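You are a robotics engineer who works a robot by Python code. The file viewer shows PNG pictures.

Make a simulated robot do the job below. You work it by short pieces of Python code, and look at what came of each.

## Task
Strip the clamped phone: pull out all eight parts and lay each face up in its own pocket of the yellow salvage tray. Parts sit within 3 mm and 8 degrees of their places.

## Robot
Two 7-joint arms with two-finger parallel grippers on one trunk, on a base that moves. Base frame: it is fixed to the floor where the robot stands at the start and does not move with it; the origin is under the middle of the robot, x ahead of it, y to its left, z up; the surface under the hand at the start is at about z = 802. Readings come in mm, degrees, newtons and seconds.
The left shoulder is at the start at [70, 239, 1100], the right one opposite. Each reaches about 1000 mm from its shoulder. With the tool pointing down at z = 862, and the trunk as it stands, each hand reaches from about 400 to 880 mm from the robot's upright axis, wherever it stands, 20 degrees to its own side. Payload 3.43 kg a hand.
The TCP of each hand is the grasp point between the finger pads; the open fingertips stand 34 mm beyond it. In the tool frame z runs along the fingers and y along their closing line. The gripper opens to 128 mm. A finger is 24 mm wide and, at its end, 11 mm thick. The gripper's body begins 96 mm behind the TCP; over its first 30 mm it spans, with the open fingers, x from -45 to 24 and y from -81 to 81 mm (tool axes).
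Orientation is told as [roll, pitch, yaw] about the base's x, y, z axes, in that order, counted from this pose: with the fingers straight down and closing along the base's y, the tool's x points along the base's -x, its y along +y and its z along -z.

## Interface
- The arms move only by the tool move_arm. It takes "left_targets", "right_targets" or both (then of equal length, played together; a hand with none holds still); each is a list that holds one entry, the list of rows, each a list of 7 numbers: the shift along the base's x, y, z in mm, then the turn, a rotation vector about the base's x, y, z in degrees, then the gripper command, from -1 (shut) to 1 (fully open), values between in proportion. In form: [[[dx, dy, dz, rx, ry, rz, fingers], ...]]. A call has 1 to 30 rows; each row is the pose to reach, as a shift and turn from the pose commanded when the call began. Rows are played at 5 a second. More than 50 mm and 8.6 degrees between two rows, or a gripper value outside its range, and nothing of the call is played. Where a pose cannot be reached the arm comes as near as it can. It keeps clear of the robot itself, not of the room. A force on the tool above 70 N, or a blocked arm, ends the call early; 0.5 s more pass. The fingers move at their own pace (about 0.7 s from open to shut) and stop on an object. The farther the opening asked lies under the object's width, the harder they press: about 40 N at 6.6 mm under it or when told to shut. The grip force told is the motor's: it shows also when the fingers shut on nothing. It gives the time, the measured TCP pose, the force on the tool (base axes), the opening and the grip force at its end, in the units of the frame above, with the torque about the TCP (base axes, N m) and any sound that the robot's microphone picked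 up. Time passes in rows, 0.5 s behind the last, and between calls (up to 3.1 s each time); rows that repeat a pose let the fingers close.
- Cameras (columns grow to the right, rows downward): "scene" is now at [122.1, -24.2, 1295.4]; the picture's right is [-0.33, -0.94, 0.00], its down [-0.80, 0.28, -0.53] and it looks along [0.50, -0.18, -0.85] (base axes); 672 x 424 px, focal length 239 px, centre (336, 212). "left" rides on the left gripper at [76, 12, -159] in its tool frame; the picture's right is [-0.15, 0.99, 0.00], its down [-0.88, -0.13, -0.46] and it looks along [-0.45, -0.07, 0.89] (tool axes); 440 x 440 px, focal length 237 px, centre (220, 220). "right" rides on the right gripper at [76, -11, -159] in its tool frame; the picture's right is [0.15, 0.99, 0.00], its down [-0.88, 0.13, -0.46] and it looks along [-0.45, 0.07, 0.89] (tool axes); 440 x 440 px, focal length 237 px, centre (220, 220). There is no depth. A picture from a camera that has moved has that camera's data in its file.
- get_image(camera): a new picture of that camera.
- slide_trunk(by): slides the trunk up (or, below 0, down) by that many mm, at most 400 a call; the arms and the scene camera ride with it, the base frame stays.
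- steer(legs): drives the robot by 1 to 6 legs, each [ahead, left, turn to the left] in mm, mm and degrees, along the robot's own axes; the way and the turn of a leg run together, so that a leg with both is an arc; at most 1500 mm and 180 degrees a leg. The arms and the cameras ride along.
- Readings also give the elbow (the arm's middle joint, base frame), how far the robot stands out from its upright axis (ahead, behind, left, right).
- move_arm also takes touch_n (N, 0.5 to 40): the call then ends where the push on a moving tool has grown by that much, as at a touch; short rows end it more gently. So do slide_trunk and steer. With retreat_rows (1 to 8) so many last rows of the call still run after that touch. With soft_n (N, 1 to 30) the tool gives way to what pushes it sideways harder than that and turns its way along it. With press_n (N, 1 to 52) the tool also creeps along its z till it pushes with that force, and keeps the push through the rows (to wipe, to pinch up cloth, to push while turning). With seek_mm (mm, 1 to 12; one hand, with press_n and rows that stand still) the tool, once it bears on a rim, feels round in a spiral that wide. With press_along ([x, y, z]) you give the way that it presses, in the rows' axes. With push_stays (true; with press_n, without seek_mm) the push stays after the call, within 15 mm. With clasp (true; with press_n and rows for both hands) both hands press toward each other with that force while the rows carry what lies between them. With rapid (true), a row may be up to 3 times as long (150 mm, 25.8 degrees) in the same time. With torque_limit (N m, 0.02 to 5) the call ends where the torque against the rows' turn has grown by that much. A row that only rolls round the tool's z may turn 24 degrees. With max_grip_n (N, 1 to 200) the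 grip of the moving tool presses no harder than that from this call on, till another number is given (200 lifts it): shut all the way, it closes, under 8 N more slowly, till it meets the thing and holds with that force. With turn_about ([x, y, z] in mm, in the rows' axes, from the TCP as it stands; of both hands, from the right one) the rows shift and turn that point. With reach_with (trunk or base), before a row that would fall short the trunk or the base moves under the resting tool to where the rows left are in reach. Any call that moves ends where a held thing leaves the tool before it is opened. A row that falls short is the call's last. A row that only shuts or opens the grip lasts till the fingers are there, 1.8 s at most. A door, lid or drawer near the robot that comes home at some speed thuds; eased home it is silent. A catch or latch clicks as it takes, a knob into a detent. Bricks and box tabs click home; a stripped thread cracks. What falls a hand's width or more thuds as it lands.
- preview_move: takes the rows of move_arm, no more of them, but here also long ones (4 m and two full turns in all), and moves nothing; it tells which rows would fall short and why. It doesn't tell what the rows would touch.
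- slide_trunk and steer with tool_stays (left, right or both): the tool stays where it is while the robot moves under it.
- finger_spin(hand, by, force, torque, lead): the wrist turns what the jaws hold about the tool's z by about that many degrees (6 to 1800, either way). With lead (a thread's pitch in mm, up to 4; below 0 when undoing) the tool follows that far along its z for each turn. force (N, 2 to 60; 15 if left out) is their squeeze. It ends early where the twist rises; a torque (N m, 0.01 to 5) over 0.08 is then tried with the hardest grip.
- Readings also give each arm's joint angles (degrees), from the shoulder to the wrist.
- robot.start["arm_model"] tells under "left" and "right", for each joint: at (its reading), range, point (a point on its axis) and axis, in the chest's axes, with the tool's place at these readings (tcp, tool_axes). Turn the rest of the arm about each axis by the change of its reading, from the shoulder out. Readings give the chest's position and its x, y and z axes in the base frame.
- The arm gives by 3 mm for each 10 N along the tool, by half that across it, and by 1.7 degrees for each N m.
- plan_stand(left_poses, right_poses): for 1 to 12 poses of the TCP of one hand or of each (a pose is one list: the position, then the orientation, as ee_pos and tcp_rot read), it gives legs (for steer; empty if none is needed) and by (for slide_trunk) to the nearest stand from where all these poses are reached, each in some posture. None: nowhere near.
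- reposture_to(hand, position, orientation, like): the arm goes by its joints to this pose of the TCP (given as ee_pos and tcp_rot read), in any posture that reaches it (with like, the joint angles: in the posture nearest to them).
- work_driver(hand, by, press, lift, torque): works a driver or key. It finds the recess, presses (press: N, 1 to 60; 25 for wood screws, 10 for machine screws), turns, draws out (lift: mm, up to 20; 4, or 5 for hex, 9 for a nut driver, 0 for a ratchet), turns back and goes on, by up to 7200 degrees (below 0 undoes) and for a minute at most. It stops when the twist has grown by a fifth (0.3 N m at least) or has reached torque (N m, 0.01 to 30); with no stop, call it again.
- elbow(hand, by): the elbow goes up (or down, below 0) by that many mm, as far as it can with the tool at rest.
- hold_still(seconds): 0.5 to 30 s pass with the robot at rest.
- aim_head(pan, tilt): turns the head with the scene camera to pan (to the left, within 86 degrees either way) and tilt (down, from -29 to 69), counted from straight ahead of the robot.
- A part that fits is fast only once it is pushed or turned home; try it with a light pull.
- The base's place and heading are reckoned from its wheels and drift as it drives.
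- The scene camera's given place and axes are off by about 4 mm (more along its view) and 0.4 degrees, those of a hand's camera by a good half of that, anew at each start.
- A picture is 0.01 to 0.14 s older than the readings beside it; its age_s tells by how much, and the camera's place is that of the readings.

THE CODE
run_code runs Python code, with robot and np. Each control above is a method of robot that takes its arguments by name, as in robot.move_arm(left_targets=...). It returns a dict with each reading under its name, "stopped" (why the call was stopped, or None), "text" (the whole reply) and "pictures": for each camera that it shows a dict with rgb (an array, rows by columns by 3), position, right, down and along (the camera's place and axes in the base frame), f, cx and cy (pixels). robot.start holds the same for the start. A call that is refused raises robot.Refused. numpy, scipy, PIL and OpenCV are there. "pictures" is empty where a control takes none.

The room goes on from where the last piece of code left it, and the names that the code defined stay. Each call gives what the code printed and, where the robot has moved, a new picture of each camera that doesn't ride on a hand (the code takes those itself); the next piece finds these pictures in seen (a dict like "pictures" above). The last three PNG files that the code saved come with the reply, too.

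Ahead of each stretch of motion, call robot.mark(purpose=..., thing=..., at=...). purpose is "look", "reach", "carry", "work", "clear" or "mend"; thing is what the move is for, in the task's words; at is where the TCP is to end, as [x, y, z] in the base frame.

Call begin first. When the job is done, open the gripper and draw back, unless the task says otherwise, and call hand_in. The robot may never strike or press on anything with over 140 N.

Request:
begin()

```text
The code runs in /workdir/runs/start0.
t: 0.0
left_ee_pos: [720.8, 151.7, 1127.4]
left_tcp_rot: [0.1, 0.0, 0.1]
left_ft_force: [1.1, 0.5, 0.2]
left_wrist_torque: [-0.01, 0.0, -0.02]
left_gripper_width: 127.9
left_gripper_force: 0.0
left_joint angles: [109.5, 18.1, -82.8, 57.9, -80.9, 110.7, -137.3]
left_elbow: [462.2, 341.5, 1241.7]
right_ee_pos: [527.8, -320.6, 1060.1]
right_tcp_rot: [0.0, 0.0, 0.1]
right_ft_force: [0.0, 0.1, 0.3]
right_wrist_torque: [-0.03, -0.04, -0.02]
right_gripper_width: 127.9
right_gripper_force: 0.1
right_joint angles: [97.1, 53.4, -66.9, 109.6, -75.4, 115.2, -119.7]
right_elbow: [348.3, -567.5, 1146.3]
trunk travel left (down, up): [-581.0, 359.0]
robot x, y, heading: [4.1, -5.2, 0.1]
stands out: [777.0, 299.0, 420.0, 649.0]
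chest position: [5.2, -0.7, 1099.2]
chest axes: [[1.0, 0.0, -0.0045], [0.0, 1.0, 0.0009], [0.0045, -0.0009, 1.0]]
head pan, tilt: [-19.1, 57.4]
at 0 s; pictures: scene
```

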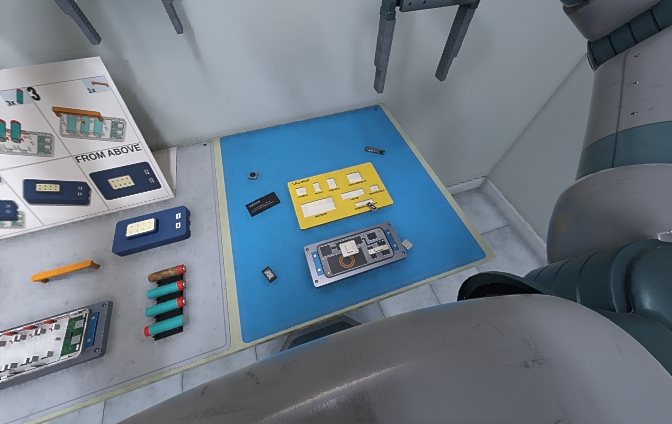

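```python
from PIL import Image
import json
print(robot.start.keys())
print(robot.start['text'])
print(robot.start['arm_model'])
def save(p,name,box=None,s=1):
    im=Image.fromarray(p['rgb'])
    if box: im=im.crop(box)
    if s!=1: im=im.resize((int(im.width*s),int(im.height*s)),Image.BICUBIC)
    im.save(name)
sc=robot.get_image('scene')
print(sc.keys())
sc=sc['pictures']['scene']
print({k:v for k,v in sc.items() if k!='rgb'})
save(sc,'a.png',(230,120,450,310),5)
r=robot.get_image('right')['pictures']['right']
l=robot.get_image('left')['pictures']['left']
save(r,'b.png',None,2);save(l,'c.png',None,2)
print({k:v for k,v in r.items() if k!='rgb'})
```

```text
dict_keys(['stopped', 'text', 't', 'left_ee_pos', 'left_tcp_rot', 'left_ft_force', 'left_wrist_torque', 'left_gripper_width', 'left_gripper_force', 'left_joint angles', 'left_elbow', 'right_ee_pos', 'right_tcp_rot', 'right_ft_force', 'right_wrist_torque', 'right_gripper_width', 'right_gripper_force', 'right_joint angles', 'right_elbow', 'trunk travel left (down, up)', 'robot x, y, heading', 'stands out', 'chest position', 'chest axes', 'head pan, tilt', 'pictures', 'arm_model'])
t: 0.0
left_ee_pos: [720.8, 151.7, 1127.4]
left_tcp_rot: [0.1, 0.0, 0.1]
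left_ft_force: [1.1, 0.5, 0.2]
left_wrist_torque: [-0.01, 0.0, -0.02]
left_gripper_width: 127.9
left_gripper_force: 0.0
left_joint angles: [109.5, 18.1, -82.8, 57.9, -80.9, 110.7, -137.3]
left_elbow: [462.2, 341.5, 1241.7]
right_ee_pos: [527.8, -320.6, 1060.1]
right_tcp_rot: [0.0, 0.0, 0.1]
right_ft_force: [0.0, 0.1, 0.3]
right_wrist_torque: [-0.03, -0.04, -0.02]
right_gripper_width: 127.9
right_gripper_force: 0.1
right_joint angles: [97.1, 53.4, -66.9, 109.6, -75.4, 115.2, -119.7]
right_elbow: [348.3, -567.5, 1146.3]
trunk travel left (down, up): [-581.0, 359.0]
robot x, y, heading: [4.1, -5.2, 0.1]
stands out: [777.0, 299.0, 420.0, 649.0]
chest position: [5.2, -0.7, 1099.2]
chest axes: [[1.0, 0.0, -0.0045], [0.0, 1.0, 0.0009], [0.0045, -0.0009, 1.0]]
head pan, tilt: [-19.1, 57.4]
{'left': {'at': [109.47, 18.15, -82.81, 57.94, -80.85, 110.67, -137.3], 'range': [[-66.0, 170.0], [-23.0, 147.0], [-147.0, 147.0], [2.0, 144.0], [-164.0, 164.0], [-115.0, 115.0], [-172.0, 172.0]], 'point': [[65.1, 164.3, 0.5], [65.1, 240.5, 0.4], [180.0, 280.5, 41.6], [456.4, 343.2, 145.0], [550.7, 300.0, 188.7], [707.6, 155.0, 270.8], [708.0, 154.9, 215.8]], 'axis': [[0.0, -1.0, 0.0009], [-0.3375, 0.0009, 0.9413], [-0.8945, -0.3117, -0.3204], [0.3715, -0.1197, -0.9207], [-0.6855, 0.6334, -0.359], [0.6773, 0.7357, 0.005], [-0.0081, 0.0007, 1.0]], 'slides': [False, False, False, False, False, False, False], 'tcp': [709.5, 154.8, 34.8], 'tool_axes': [[-1.0, -0.0012, -0.0081], [-0.0012, 1.0, -0.0007], [0.0081, -0.0007, -1.0]]}, 'right': {'at': [97.08, 53.43, -66.94, 109.65, -75.44, 115.2, -119.69], 'range': [[-66.0, 170.0], [-23.0, 147.0], [-147.0, 147.0], [2.0, 144.0], [-164.0, 164.0], [-115.0, 115.0], [-172.0, 172.0]], 'point': [[65.1, -162.3, 0.8], [65.1, -238.4, 0.9], [141.0, -341.6, 10.7], [340.5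, -564.6, 49.5], [414.0, -498.5, 103.3], [515.8, -318.4, 201.4], [516.2, -318.5, 146.4]], 'axis': [[0.0, -1.0, 0.0009], [0.1277, -0.0009, -0.9918], [0.5909, -0.8031, 0.0768], [-0.4295, -0.2325, 0.8726], [0.4446, 0.7867, 0.4284], [-0.8688, 0.4951, -0.0076], [0.0081, -0.0012, -1.0]], 'slides': [False, False, False, False, False, False, False], 'tcp': [517.7, -318.7, -34.6], 'tool_axes': [[-1.0, -0.0002, -0.0081], [-0.0002, 1.0, -0.0012], [0.0081, -0.0012, -1.0]]}}
Traceback (most recent call last):
  File "code1", line 11, in <module>
    sc=robot.get_image('scene')
TypeError: Robot.__getattr__.<locals>.call() takes 0 positional arguments but 1 was given
at 0 s; pictures: none, as the robot has not moved
```

```python
def img(c): return robot.get_image(camera=c)['pictures'][c]
sc=img('scene')
print({k:v for k,v in sc.items() if k!='rgb'})
save(sc,'a.png',(230,120,450,310),5)
r=img('right')
l=img('left')
save(r,'b.png',None,2);save(l,'c.png',None,2)
print({k:v for k,v in r.items() if k!='rgb'})
```

```text
{'position': array([ 122.1,  -24.2, 1295.4]), 'right': array([-3.273e-01, -9.449e-01,  6.000e-04]), 'down': array([-0.7989,  0.2764, -0.5343]), 'along': array([ 0.5047, -0.1754, -0.8453]), 'f': 239.0, 'cx': 336.0, 'cy': 212.0, 'age_s': 0.027}
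{'position': array([ 449.8, -331. , 1218.6]), 'right': array([-0.1461,  0.9893,  0.0012]), 'down': array([0.8811, 0.1296, 0.4549]), 'along': array([ 0.4498,  0.0675, -0.8906]), 'f': 237.4, 'cx': 220.0, 'cy': 220.0, 'age_s': 0.013}
at 0 s; pictures: a.png, b.png, c.png
```

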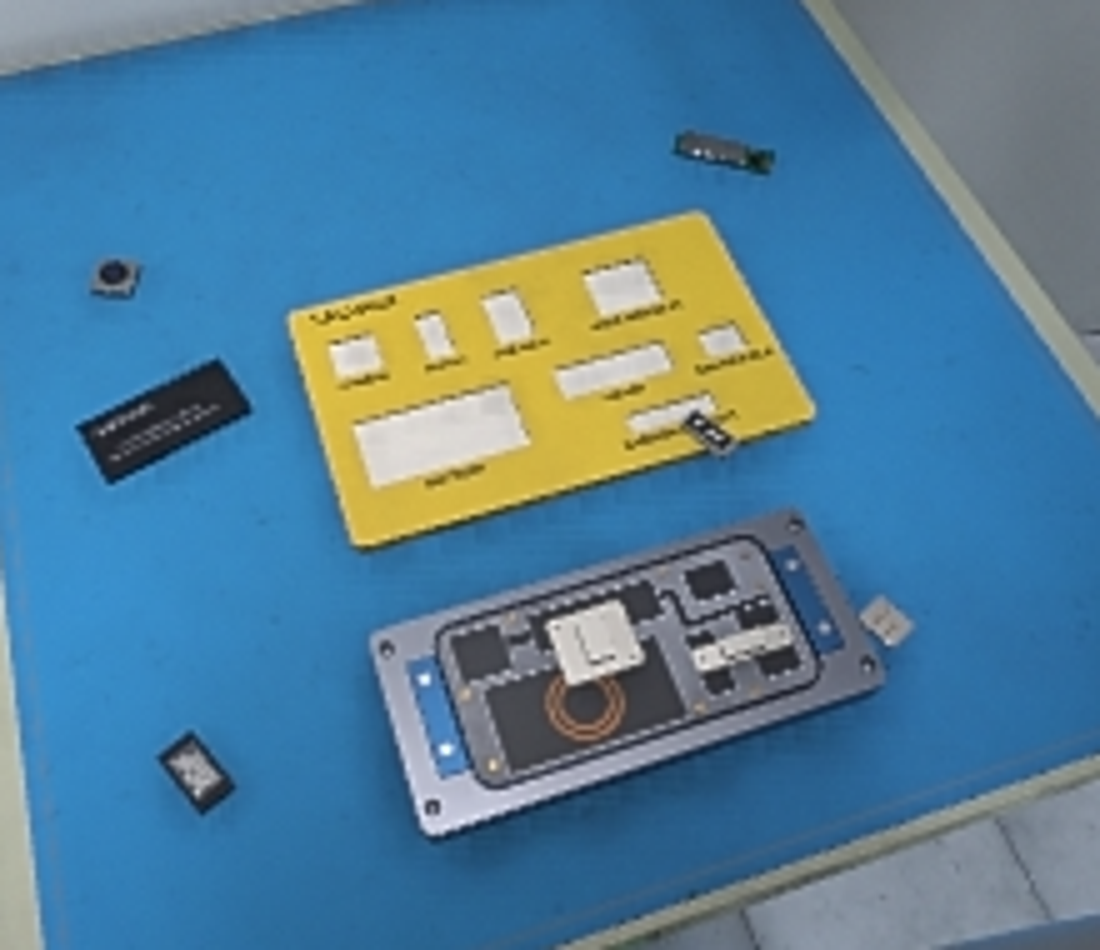

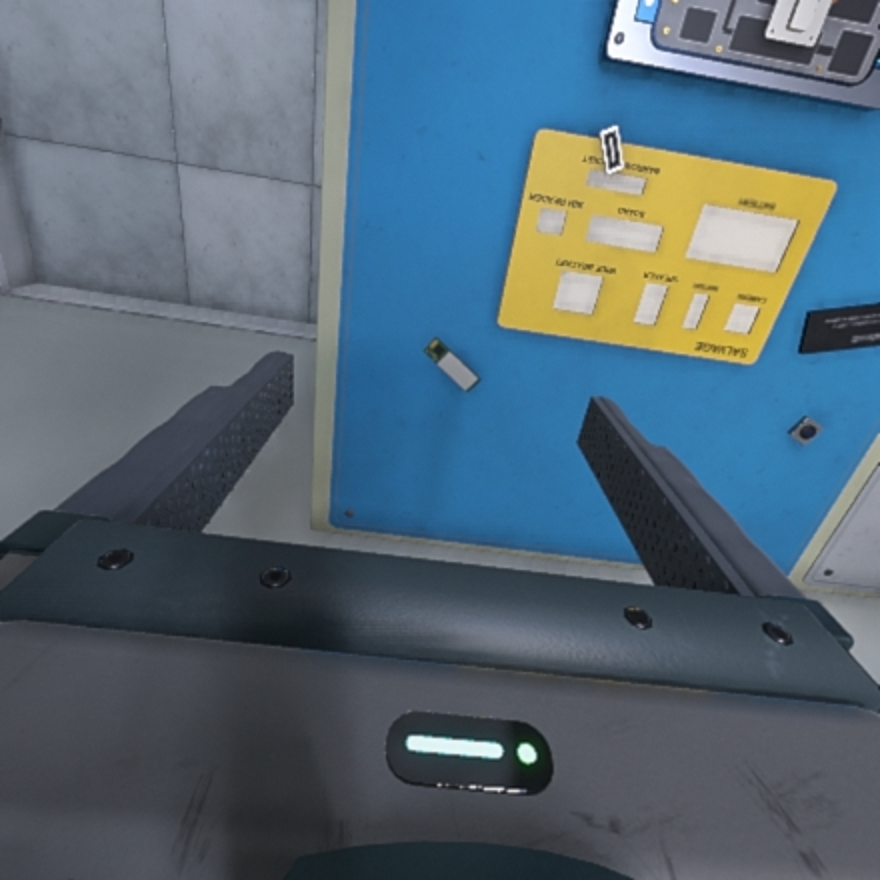

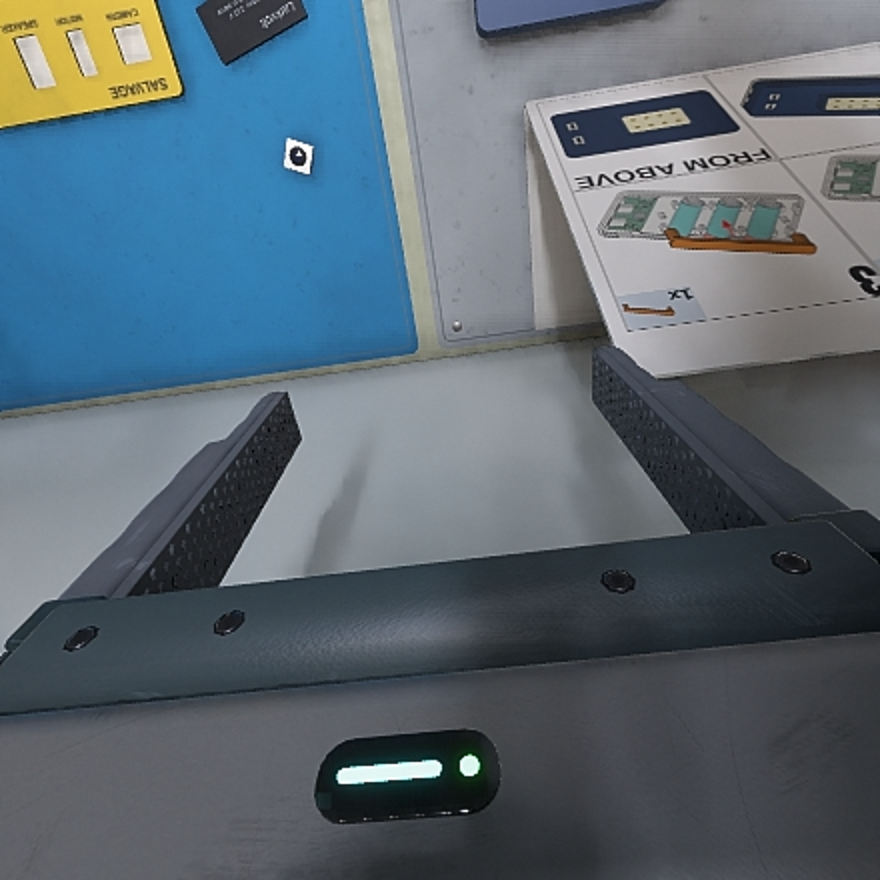

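```python
import cv2
from scipy.spatial.transform import Rotation as Rot
def avg(c,n=6):
    ps=[img(c) for i in range(n)]
    p=dict(ps[-1]); p['rgb']=np.mean([q['rgb'].astype(float) for q in ps],0).round().astype(np.uint8); return p
def ray(p,u,v):
    d=p['along']+p['right']*(u-p['cx'])/p['f']+p['down']*(v-p['cy'])/p['f']; return d/np.linalg.norm(d)
def hit(p,u,v,z):
    d=ray(p,u,v); return p['position']+d*(z-p['position'][2])/d[2]
def proj(p,P):
    D=np.asarray(P,float)-p['position']; w=D@p['along']
    return np.stack([p['cx']+p['f']*(D@p['right'])/w,p['cy']+p['f']*(D@p['down'])/w],-1)
def top(p,x0,x1,y0,y1,z,s,name=None,grid=20):
    # up=+x, left=+y
    xs=x1-(np.arange(int((x1-x0)*s))+.5)/s; ys=y1-(np.arange(int((y1-y0)*s))+.5)/s
    X,Y=np.meshgrid(xs,ys,indexing='ij')
    uv=proj(p,np.stack([X,Y,np.full_like(X,z)],-1)).astype(np.float32)-0.5
    im=cv2.remap(p['rgb'],uv[...,0],uv[...,1],cv2.INTER_CUBIC)
    raw=im.copy()
    if name:
        for x in range(int(np.ceil(x0/grid))*grid,int(x1)+1,grid):
            r_=int((x1-x)*s); cv2.putText(im,str(x),(2,r_+4),0,0.4,(255,0,0),1)
            for y in range(int(np.ceil(y0/grid))*grid,int(y1)+1,grid):
                c_=int((y1-y)*s); cv2.drawMarker(im,(c_,r_),(255,0,0),cv2.MARKER_CROSS,5,1)
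        for y in range(int(np.ceil(y0/grid))*grid,int(y1)+1,grid):
            c_=int((y1-y)*s); cv2.putText(im,str(y),(c_-16,12),0,0.4,(255,0,0),1)
        Image.fromarray(im).save(name)
    return raw
S0=avg('scene');R0=avg('right');L0=avg('left')
top(S0,260,600,-340,80,804,2.6,'a.png')
top(R0,380,600,-340,80,804,2.6,'b.png')
save(S0,'c.png',(295,215,420,295),9)
```

```text
at 0 s; pictures: a.png, b.png, c.png
```

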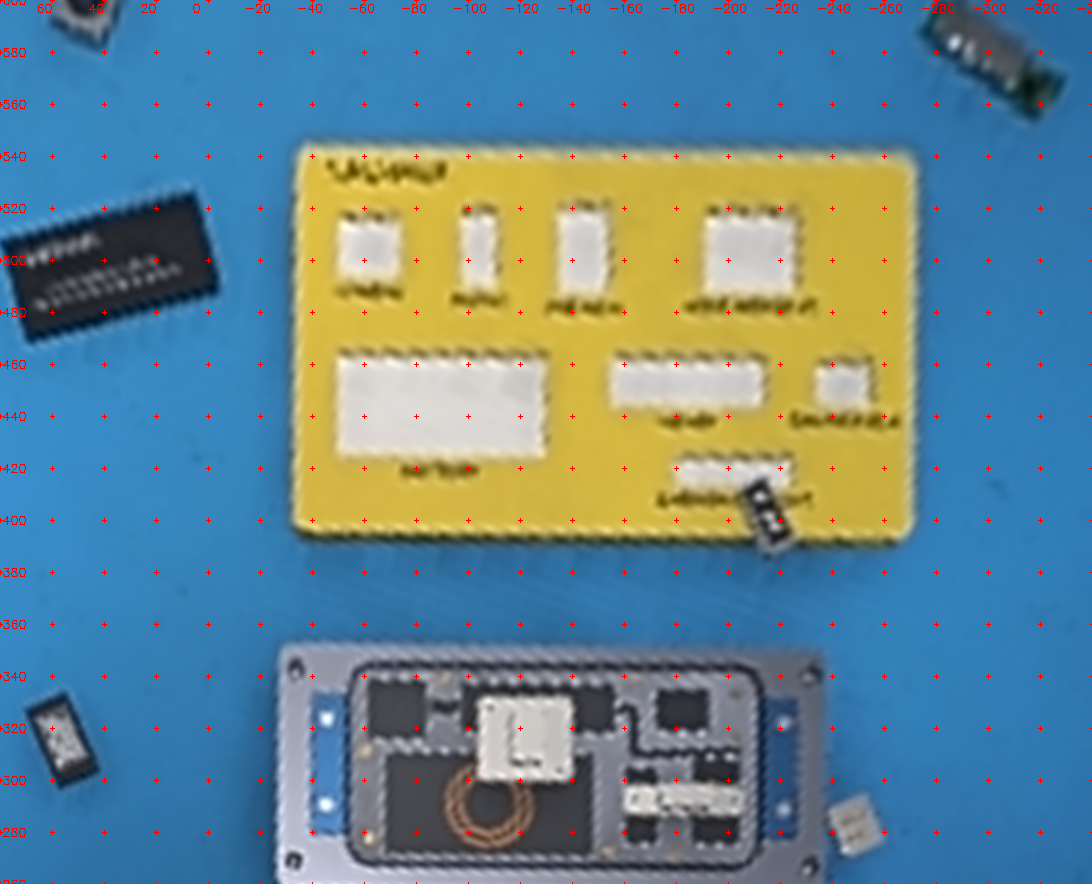

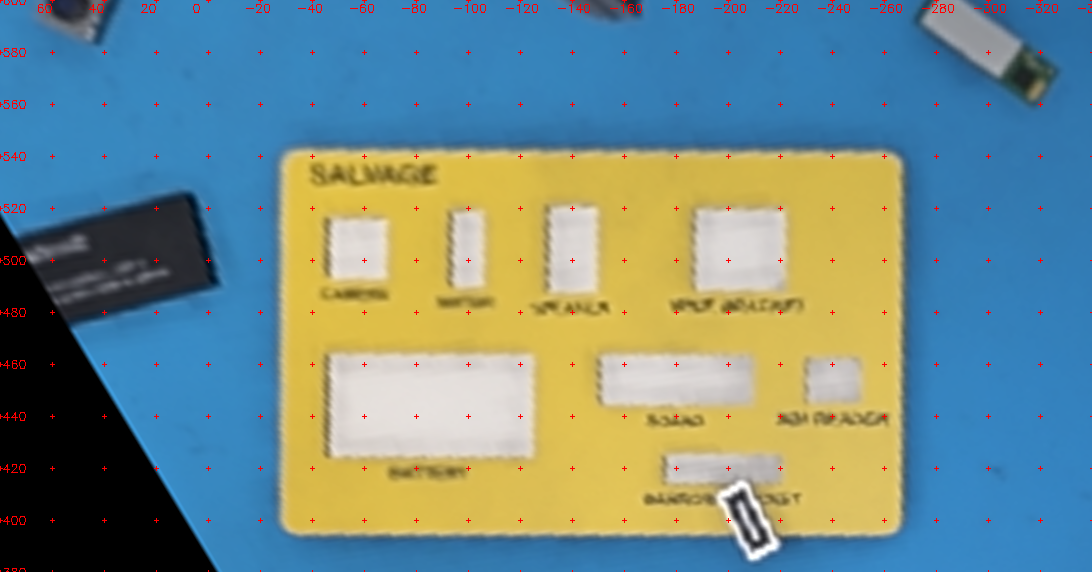

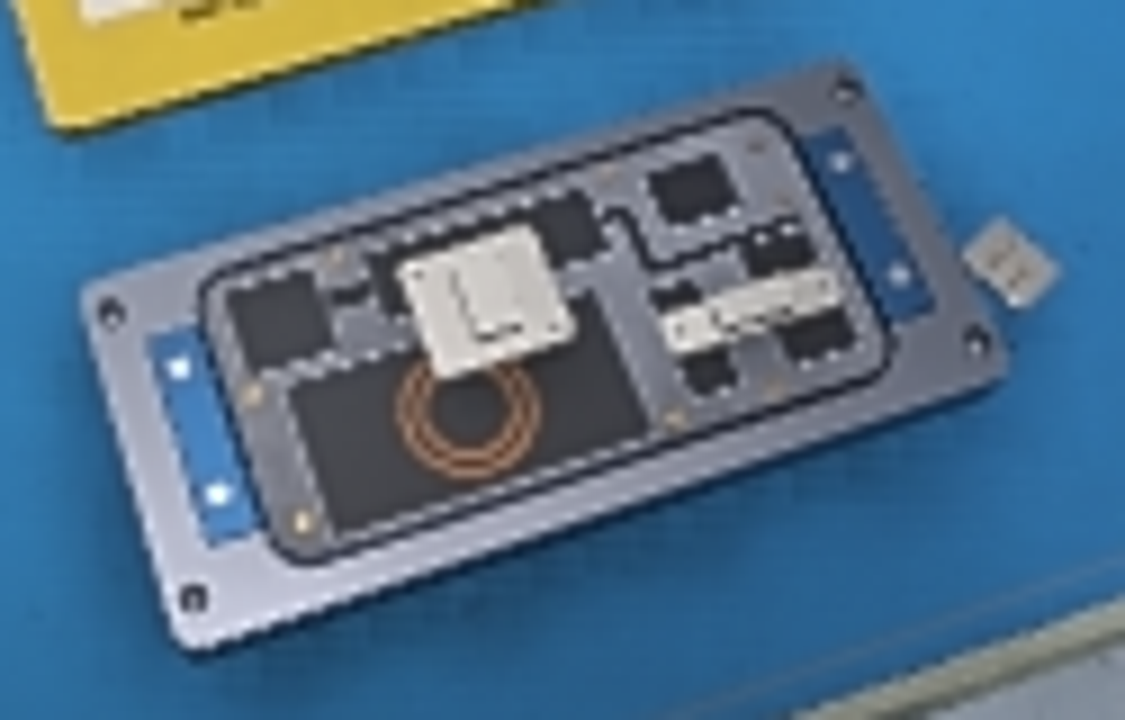

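```python
rp=[[310,-120,858,0,0,0],[288,-178,858,0,0,90],[288,-178,858,0,0,0],[283,-249,838,0,0,-70],[283,-249,838,0,0,110],[400,-208,845,0,0,20],[580,-300,838,0,0,57],[454,-180,845,0,0,90],[505,-100,845,0,0,0]]
lp=[[316,56,838,0,0,20],[597,47,838,0,0,-25],[497,38,838,0,0,15],[504,-140,845,0,0,0],[444,-86,845,0,0,0]]
print(robot.plan_stand(right_poses=rp,left_poses=lp)['text'])
for p in rp: print(p,robot.plan_stand(right_poses=[p])['text'])
for p in lp: print(p,robot.plan_stand(left_poses=[p])['text'])
save(R0,'a.png',(290,0,440,100),7)
save(L0,'b.png',(0,0,170,100),6)
save(S0,'c.png',(200,250,560,424),3)
```

```text
legs: [[-75.0, -150.0, 0.0]]
by: 0.0
[310, -120, 858, 0, 0, 0] legs: [[-75.0, 0.0, 0.0]]
by: 0.0
[288, -178, 858, 0, 0, 90] legs: [[-75.0, -75.0, 0.0]]
by: 0.0
[288, -178, 858, 0, 0, 0] legs: [[-75.0, -75.0, 0.0]]
by: 0.0
[283, -249, 838, 0, 0, -70] legs: []
by: 200.0
[283, -249, 838, 0, 0, 110] legs: []
by: 200.0
[400, -208, 845, 0, 0, 20] legs: []
by: 0.0
[580, -300, 838, 0, 0, 57] legs: []
by: 0.0
[454, -180, 845, 0, 0, 90] legs: []
by: 0.0
[505, -100, 845, 0, 0, 0] legs: []
by: 0.0
[316, 56, 838, 0, 0, 20] legs: []
by: 100.0
[597, 47, 838, 0, 0, -25] legs: []
by: 0.0
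[497, 38, 838, 0, 0, 15] legs: []
by: 0.0
[504, -140, 845, 0, 0, 0] legs: []
by: 0.0
[444, -86, 845, 0, 0, 0] legs: []
by: 0.0
at 0 s; pictures: scene, a.png, b.png, c.png
```

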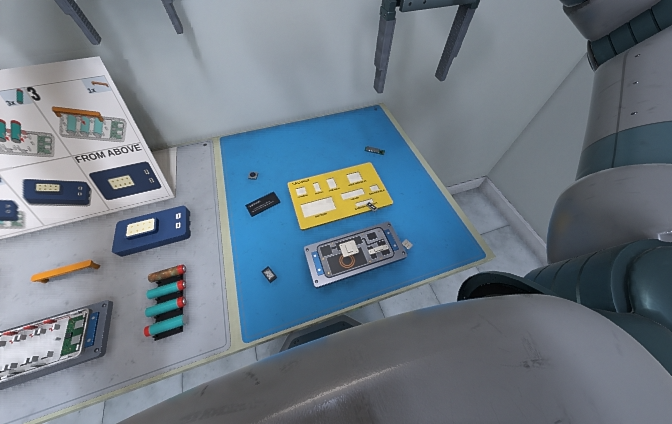

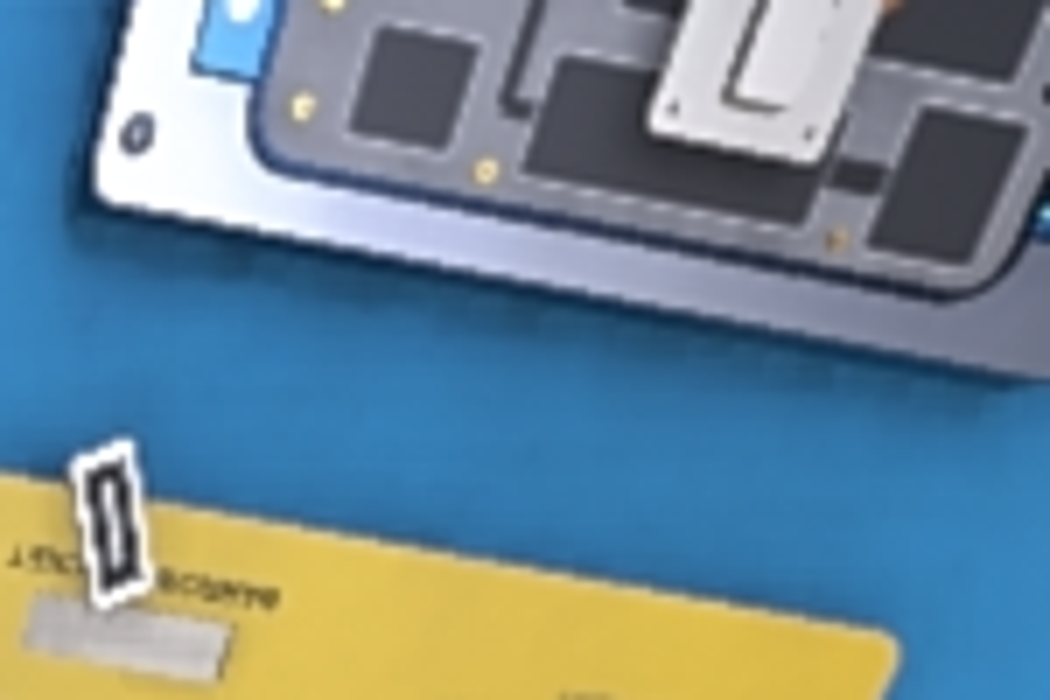

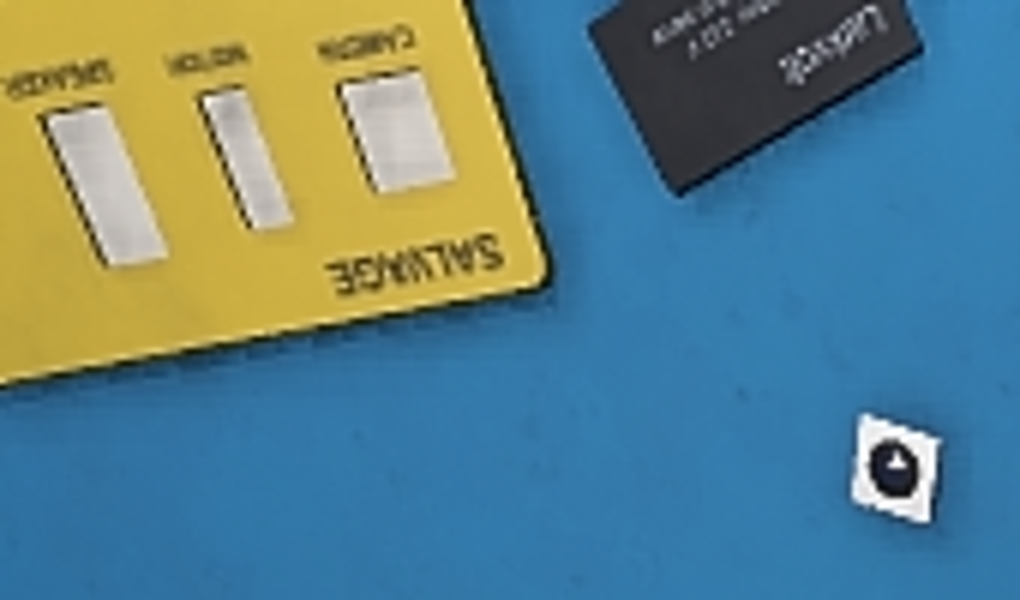

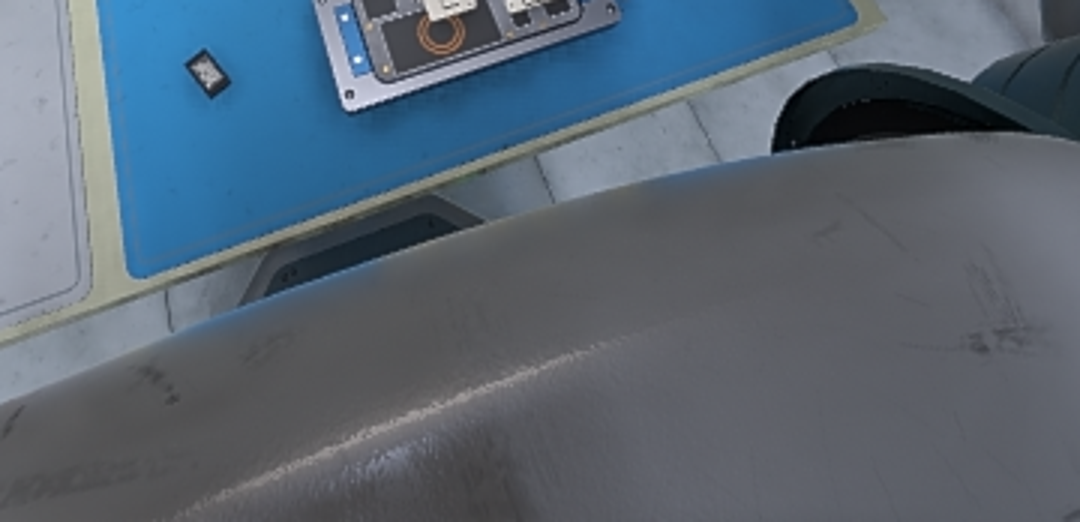

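```python
st=robot.start
def prev(hand,poses,off=(150,0,0),st=None):
    st=st or robot.start
    p0=np.array(st[hand+'_ee_pos']); y0=st[hand+'_tcp_rot'][2]
    rows=[list(np.array(p[:3])+off-p0)+[0,0,p[3]-y0,0] for p in poses]
    return robot.preview_move(**{hand+'_targets':[rows]})
r=prev('right',[[310,-120,900,0],[310,-120,855,0],[504,-204,900,0],[504,-204,842,0],[400,-208,845,22],[505,-100,842,0],[288,-178,858,-90],[420,-198,842,-90],[283,-249,838,-70],[454,-241,842,-90],[580,-300,838,-119],[454,-180,842,-90]])
print(r['text'])
r=prev('left',[[597,47,900,-25],[597,47,838,-25],[505,-58,842,0],[316,56,838,22],[504,-140,842,0],[497,38,838,104],[444,-86,842,90]])
print(r['text'])
```

```text
every row is in reach
every row is in reach
at 0 s; pictures: scene
```

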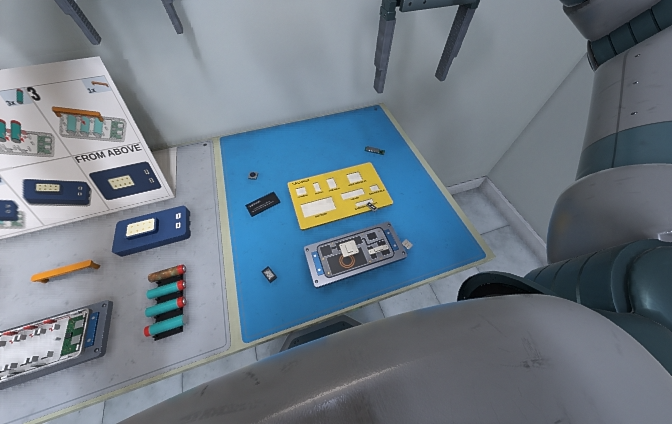

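```python
robot.mark(purpose='reach',thing='clamped phone',at=[378,-320,1060])
st=robot.steer(legs=[[-150,0,0]])
print(st['text'])
S1=avg('scene');R1=avg('right');L1=avg('left')
save(R1,'a.png',None,2);save(L1,'b.png',None,2)
top(R1,230,560,-300,-10,808,3.2,'c.png')
```

```text
t: 2.2
left_ee_pos: [569.0, 152.7, 1127.2]
left_tcp_rot: [0.1, 0.1, 0.1]
left_ft_force: [0.2, -0.6, 0.0]
left_wrist_torque: [0.03, -0.02, -0.02]
left_gripper_width: 127.9
left_gripper_force: 0.1
left_joint angles: [109.5, 18.1, -82.8, 57.9, -80.8, 110.7, -137.3]
left_elbow: [314.0, 342.8, 1243.8]
right_ee_pos: [378.1, -320.1, 1059.6]
right_tcp_rot: [0.1, 0.1, 0.2]
right_ft_force: [0.7, -0.2, -0.4]
right_wrist_torque: [0.02, -0.04, 0.02]
right_gripper_width: 127.9
right_gripper_force: 0.1
right_joint angles: [97.0, 53.5, -66.9, 109.6, -75.4, 115.2, -119.8]
right_elbow: [198.0, -565.7, 1146.5]
trunk travel left (down, up): [-581.0, 359.0]
robot x, y, heading: [-146.8, -1.4, -0.1]
stands out: [777.0, 299.0, 419.0, 649.0]
chest position: [-143.8, -1.6, 1100.4]
chest axes: [[1.0, 0.0008, -0.0046], [-0.0008, 1.0, 0.0009], [0.0046, -0.0009, 1.0]]
head pan, tilt: [-19.1, 57.4]
at 2 s; pictures: scene, a.png, b.png, c.png
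```

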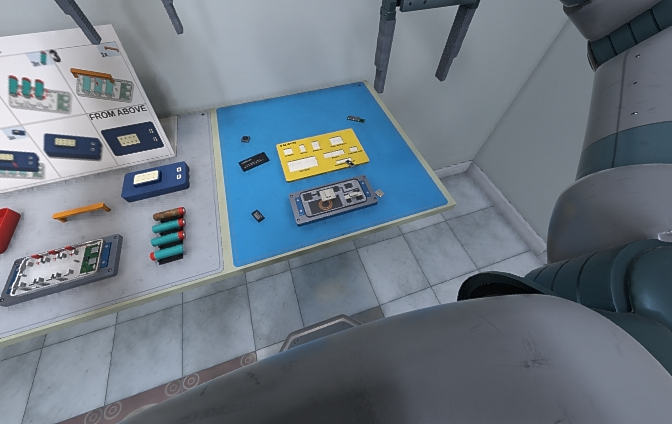

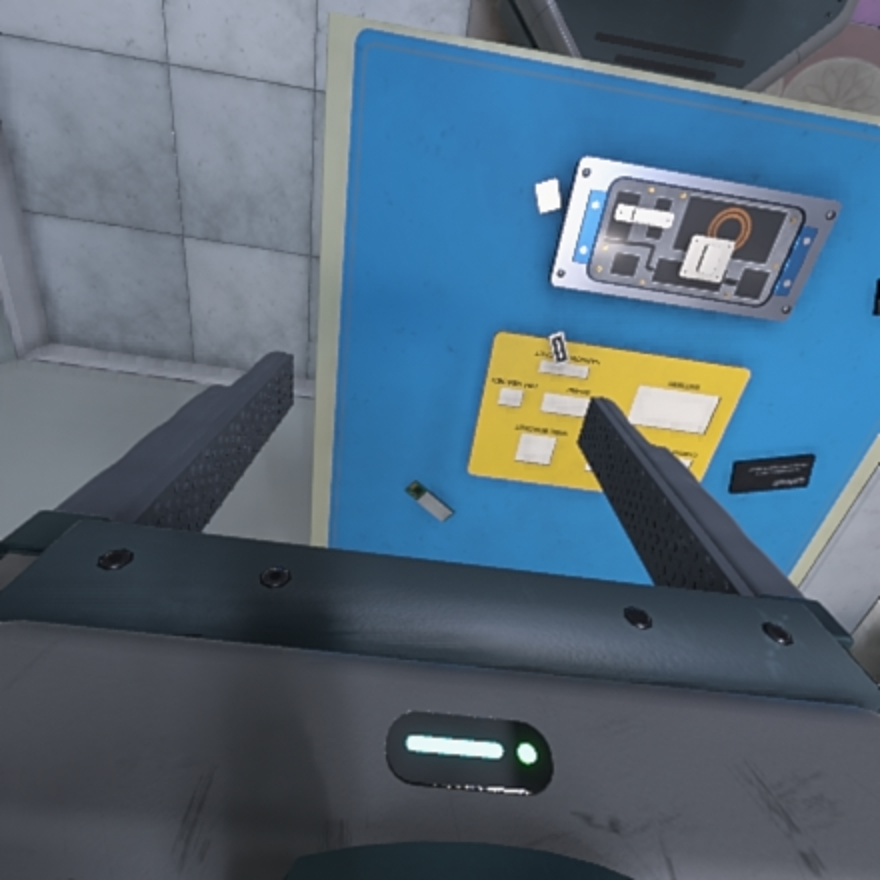

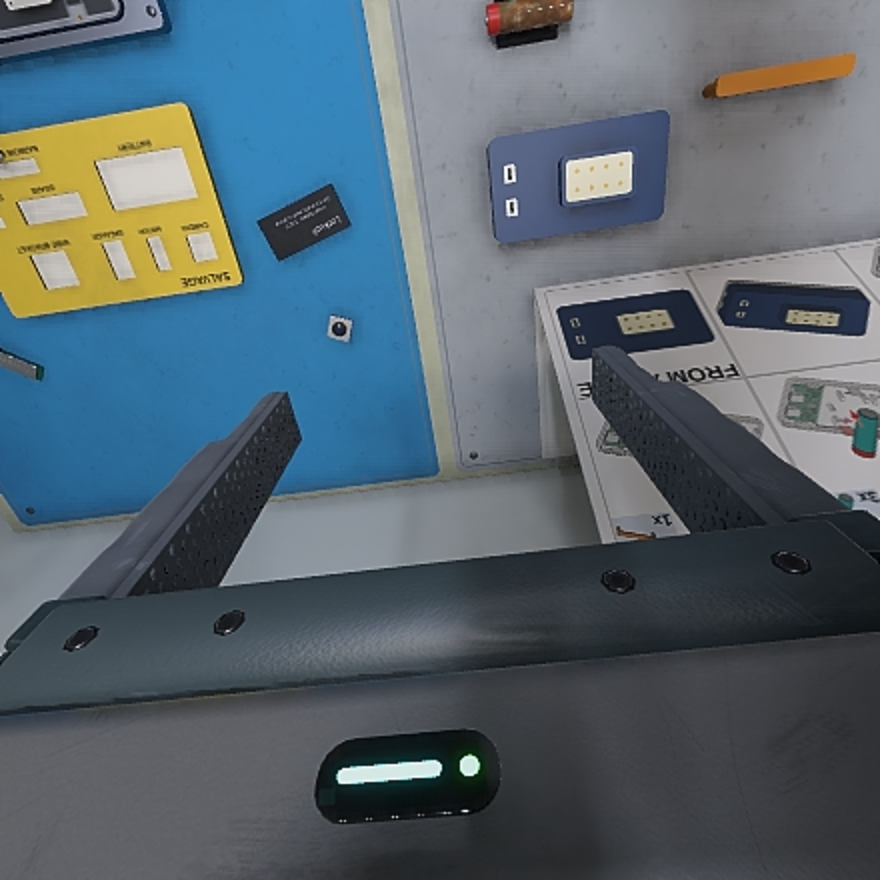

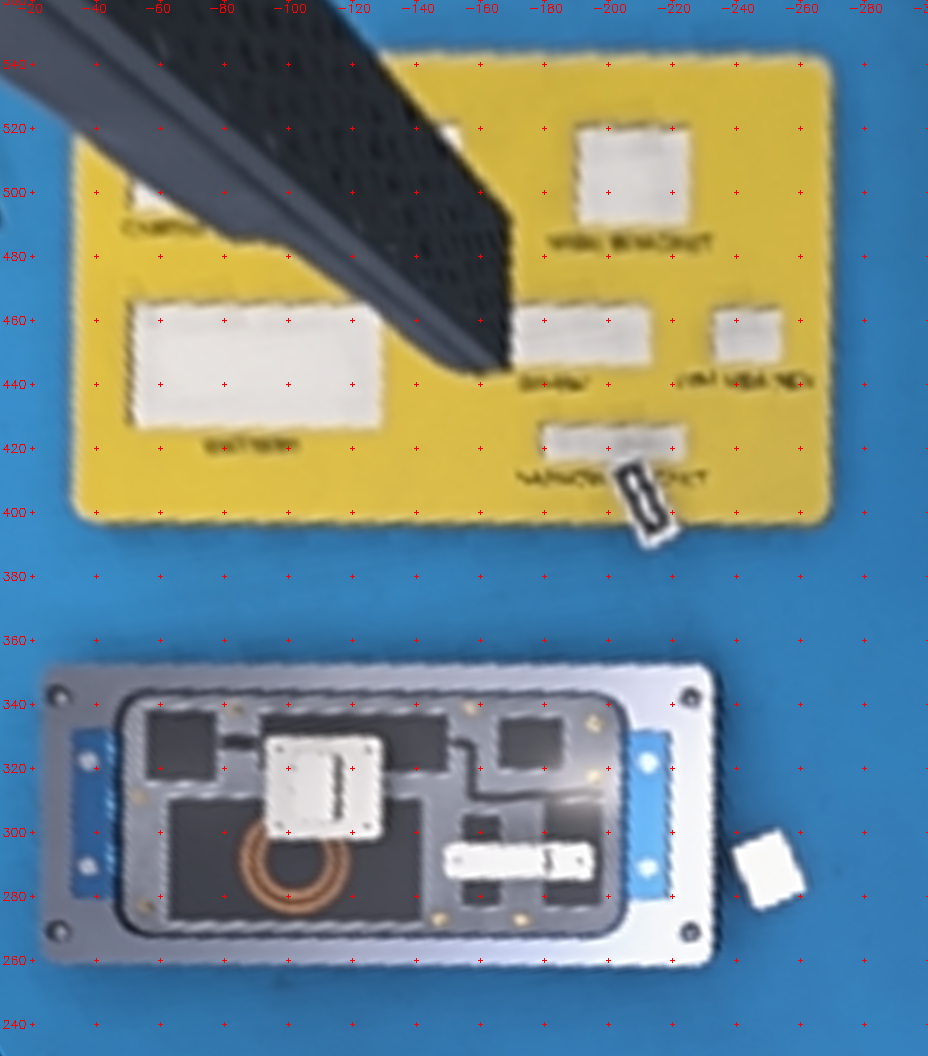

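```python
from scipy.interpolate import CubicSpline
cmd={h:dict(p=np.array(st[h+'_ee_pos'],float),yaw=0.0,w=128.0) for h in('left','right')}
LOG=[]
def g(w): return float(np.clip(w/64-1,-1,1))
def bez(pts,n=400):
    pts=np.array(pts,float); t=np.linspace(0,1,n)[:,None,None]
    P=np.repeat(pts[None],n,0)
    while P.shape[1]>1: P=P[:,:-1]*(1-t)+P[:,1:]*t
    return P[:,0]
def plan(h,to,yaw=None,w=None,via=(),n=None,step=40,wspan=(0,1),yspan=(0,1)):
    c=cmd[h]; yaw=c['yaw'] if yaw is None else yaw; w=c['w'] if w is None else w
    P=bez([c['p']]+list(via)+[to]); s=np.r_[0,np.cumsum(np.linalg.norm(np.diff(P,axis=0),axis=1))]
    dy=yaw-c['yaw']
    if n is None: n=int(max(2,np.ceil(1.5*s[-1]/step),np.ceil(1.5*abs(dy)/8.2/(yspan[1]-yspan[0]))))
    rows=[]
    for i in range(1,n+1):
        t=i/n; u=3*t*t-2*t**3
        q=np.array([np.interp(u*s[-1],s,P[:,k]) for k in range(3)]) if s[-1]>1e-6 else c['p']
        uw=np.clip((t-wspan[0])/(wspan[1]-wspan[0]),0,1); uy=np.clip((u-yspan[0])/(yspan[1]-yspan[0]),0,1)
        rows.append([float(x) for x in q-c['p']]+[0,0,float(dy*uy),g(c['w']+(w-c['w'])*uw)])
    return rows,dict(p=np.array(to,float),yaw=yaw,w=w)
def show(r,h):
    print('t',r['t'],'stop',r['stopped'],'|',*[f"{k}={r[h+'_'+k]}" for k in('ee_pos','tcp_rot','ft_force','wrist_torque','gripper_width','gripper_force')],'cmd',cmd[h]['p'].round(1),round(cmd[h]['yaw'],1))
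    ex=[l for l in r['text'].split('\n') if not l.startswith(('t:','left_','right_','trunk','robot x','stands','chest','head'))]
    if ex: print('   ',ex)
def go(h,to,yaw=None,w=None,via=(),n=None,step=40,wspan=(0,1),yspan=(0,1),**kw):
    global st
    rows,new=plan(h,to,yaw,w,via,n,step,wspan,yspan)
    st=robot.move_arm(**{h+'_targets':[rows]},**kw)
    cmd[h]=new; LOG.append((h,dict(new),{k:v for k,v in st.items() if k!='pictures'})); show(st,h); return st
V={}
def snap(h,name):
    p=avg(h,8); p['tcp']=np.array(st[h+'_ee_pos']); p['rot']=np.array(st[h+'_tcp_rot']); p['cmd']=cmd[h]['p'].copy(); p['yaw']=cmd[h]['yaw']; p['w']=st[h+'_gripper_width']; p['h']=h; V[name]=p; return p
snap('right','r1');snap('left','l1')
robot.mark(purpose='reach',thing='wide bracket',at=[313,-118,852])
go('right',[313,-118,895],0,56,via=[[325,-150,990]])
p=snap('right','r2'); save(p,'a.png',None,2.4)
top(p,255,360,-270,-30,820,5,'b.png',10)
print(st['right_joint angles'],p['position'])
```

```text
t 5.5 stop None | ee_pos=[312.4, -119.2, 897.1] tcp_rot=[-0.1, -0.1, 0.1] ft_force=[0.0, -1.0, 0.0] wrist_torque=[-0.03, -0.02, 0.01] gripper_width=55.9 gripper_force=0.0 cmd [ 313. -118.  895.] 0
    ["right joints allow a turn about the tool's z of: [260.0, -80.0]"]
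[96.1, 34.5, -91.1, 127.4, -84.9, 89.0, -87.2] [ 235.6 -130.2 1052.8]
at 5 s; pictures: scene, a.png, b.png
```

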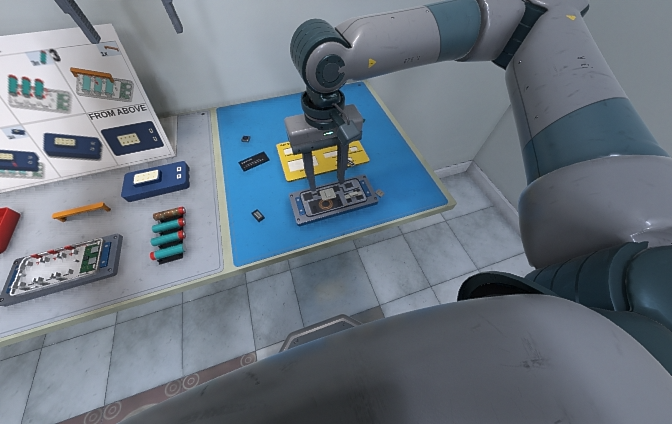

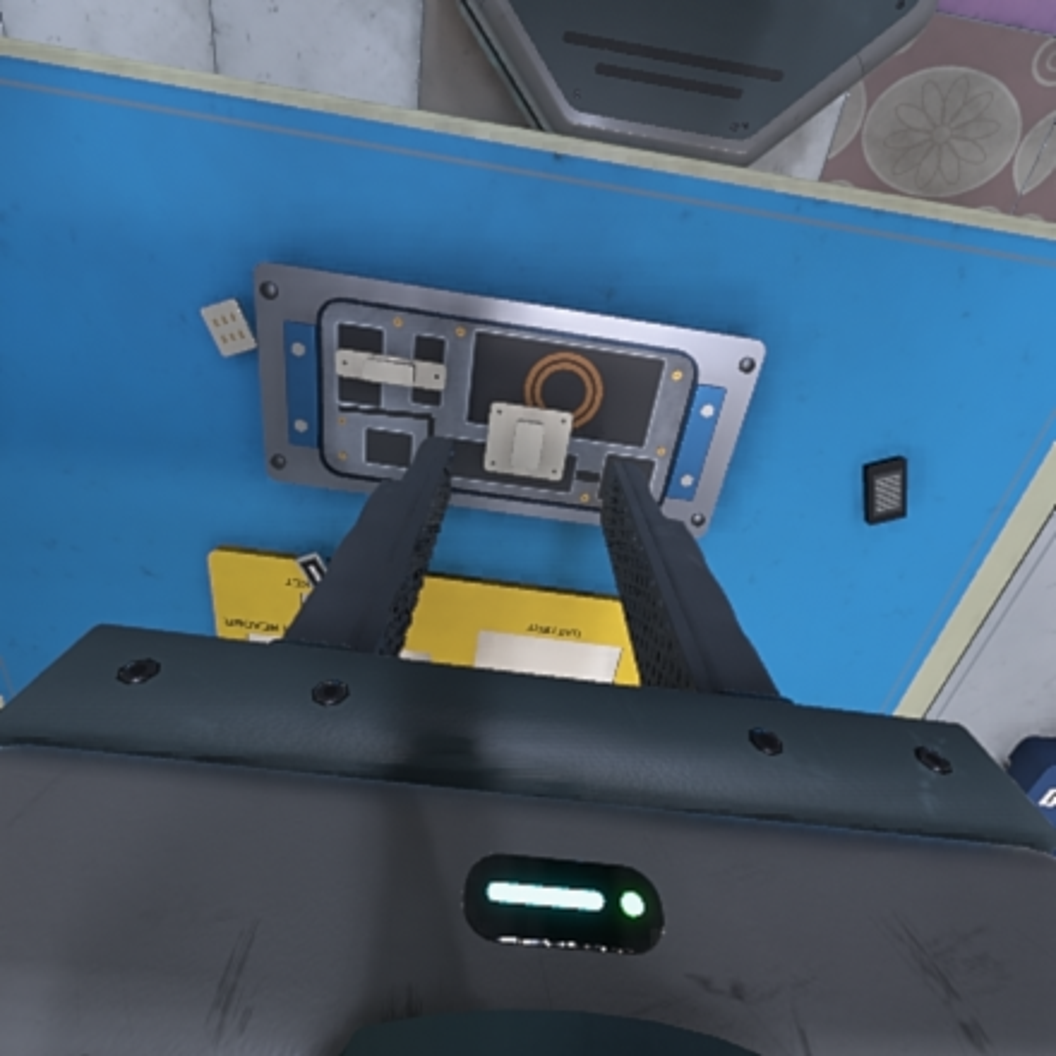

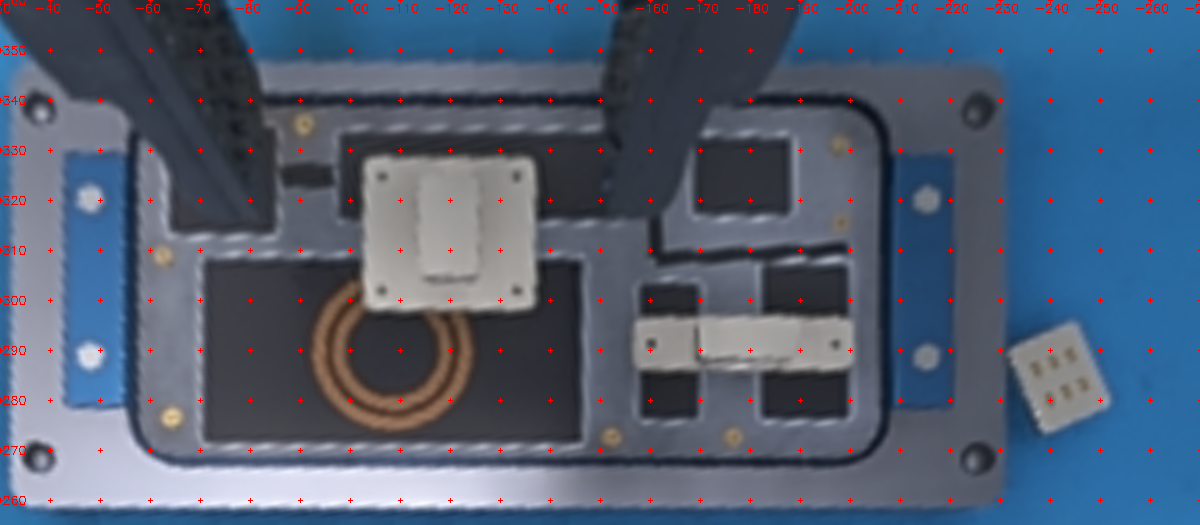

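```python
def crop(p,box,s,name=None,pts=None,grid=10,gam=1.0):
    u0,v0,u1,v1=[int(b) for b in box]
    im=cv2.resize(p['rgb'][v0:v1,u0:u1],None,fx=s,fy=s,interpolation=cv2.INTER_CUBIC)
    if gam!=1: im=(255*(im/255.)**gam).astype(np.uint8)
    im=np.ascontiguousarray(im)
    for u in range(-(-u0//grid)*grid,u1,grid):
        cv2.putText(im,str(u),((u-u0)*s-12,10),0,0.35,(255,0,0),1)
        for v in range(-(-v0//grid)*grid,v1,grid): cv2.drawMarker(im,((u-u0)*s,(v-v0)*s),(255,0,0),0,3,1)
    for v in range(-(-v0//grid)*grid,v1,grid): cv2.putText(im,str(v),(0,(v-v0)*s+4),0,0.35,(255,0,0),1)
    if pts is not None:
        for q in np.reshape(pts,(-1,2)): cv2.circle(im,(int(round((q[0]-u0)*s)),int(round((q[1]-v0)*s))),2,(0,255,0),-1)
    if name: Image.fromarray(im).save(name)
    return im
def toolR(rot): return Rot.from_euler('xyz',rot,degrees=True).as_matrix()@np.diag([-1,1,-1])
def tips(p,w=None,hw=12,z=34):
    w=p['w'] if w is None else w; Rm=toolR(p['rot'])
    return np.array([p['tcp']+Rm@[x,y,z] for y in(-w/2,w/2) for x in(hw,-hw)])
for k in ('r1','r2'):
    p=V[k];Rm=toolR(p['rot']);print(Rm.T@(p['position']-p['tcp']),Rm.T@p['along'],Rm.T@p['right'],proj(p,tips(p)))
p=V['r2'];crop(p,(130,130,280,240),8,'a.png',proj(p,tips(p)),gam=.7)
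p=V['r1'];crop(p,(120,160,330,250),6,'b.png',proj(p,tips(p)),gam=.7)
crop(p,(290,85,390,160),11,'c.png')
```

```text
[  76.02196006  -12.25803549 -159.08919559] [-0.44918625  0.06368266  0.89112988] [1.42247165e-01 9.89902539e-01 8.75973030e-04] [[147.76112943 174.70499796]
 [147.60896261 201.17418938]
 [296.75705037 195.2635776 ]
 [289.19005152 219.71287998]]
[  76.54721701  -11.13790669 -155.81463539] [-0.45015489  0.06356634  0.89067744] [0.14408024 0.98955835 0.00222144] [[189.26063127 181.928105  ]
 [186.90893248 208.06256046]
 [255.26771564 191.16075132]
 [249.58234632 216.3841166 ]]
at 5 s; pictures: a.png, b.png, c.png
```

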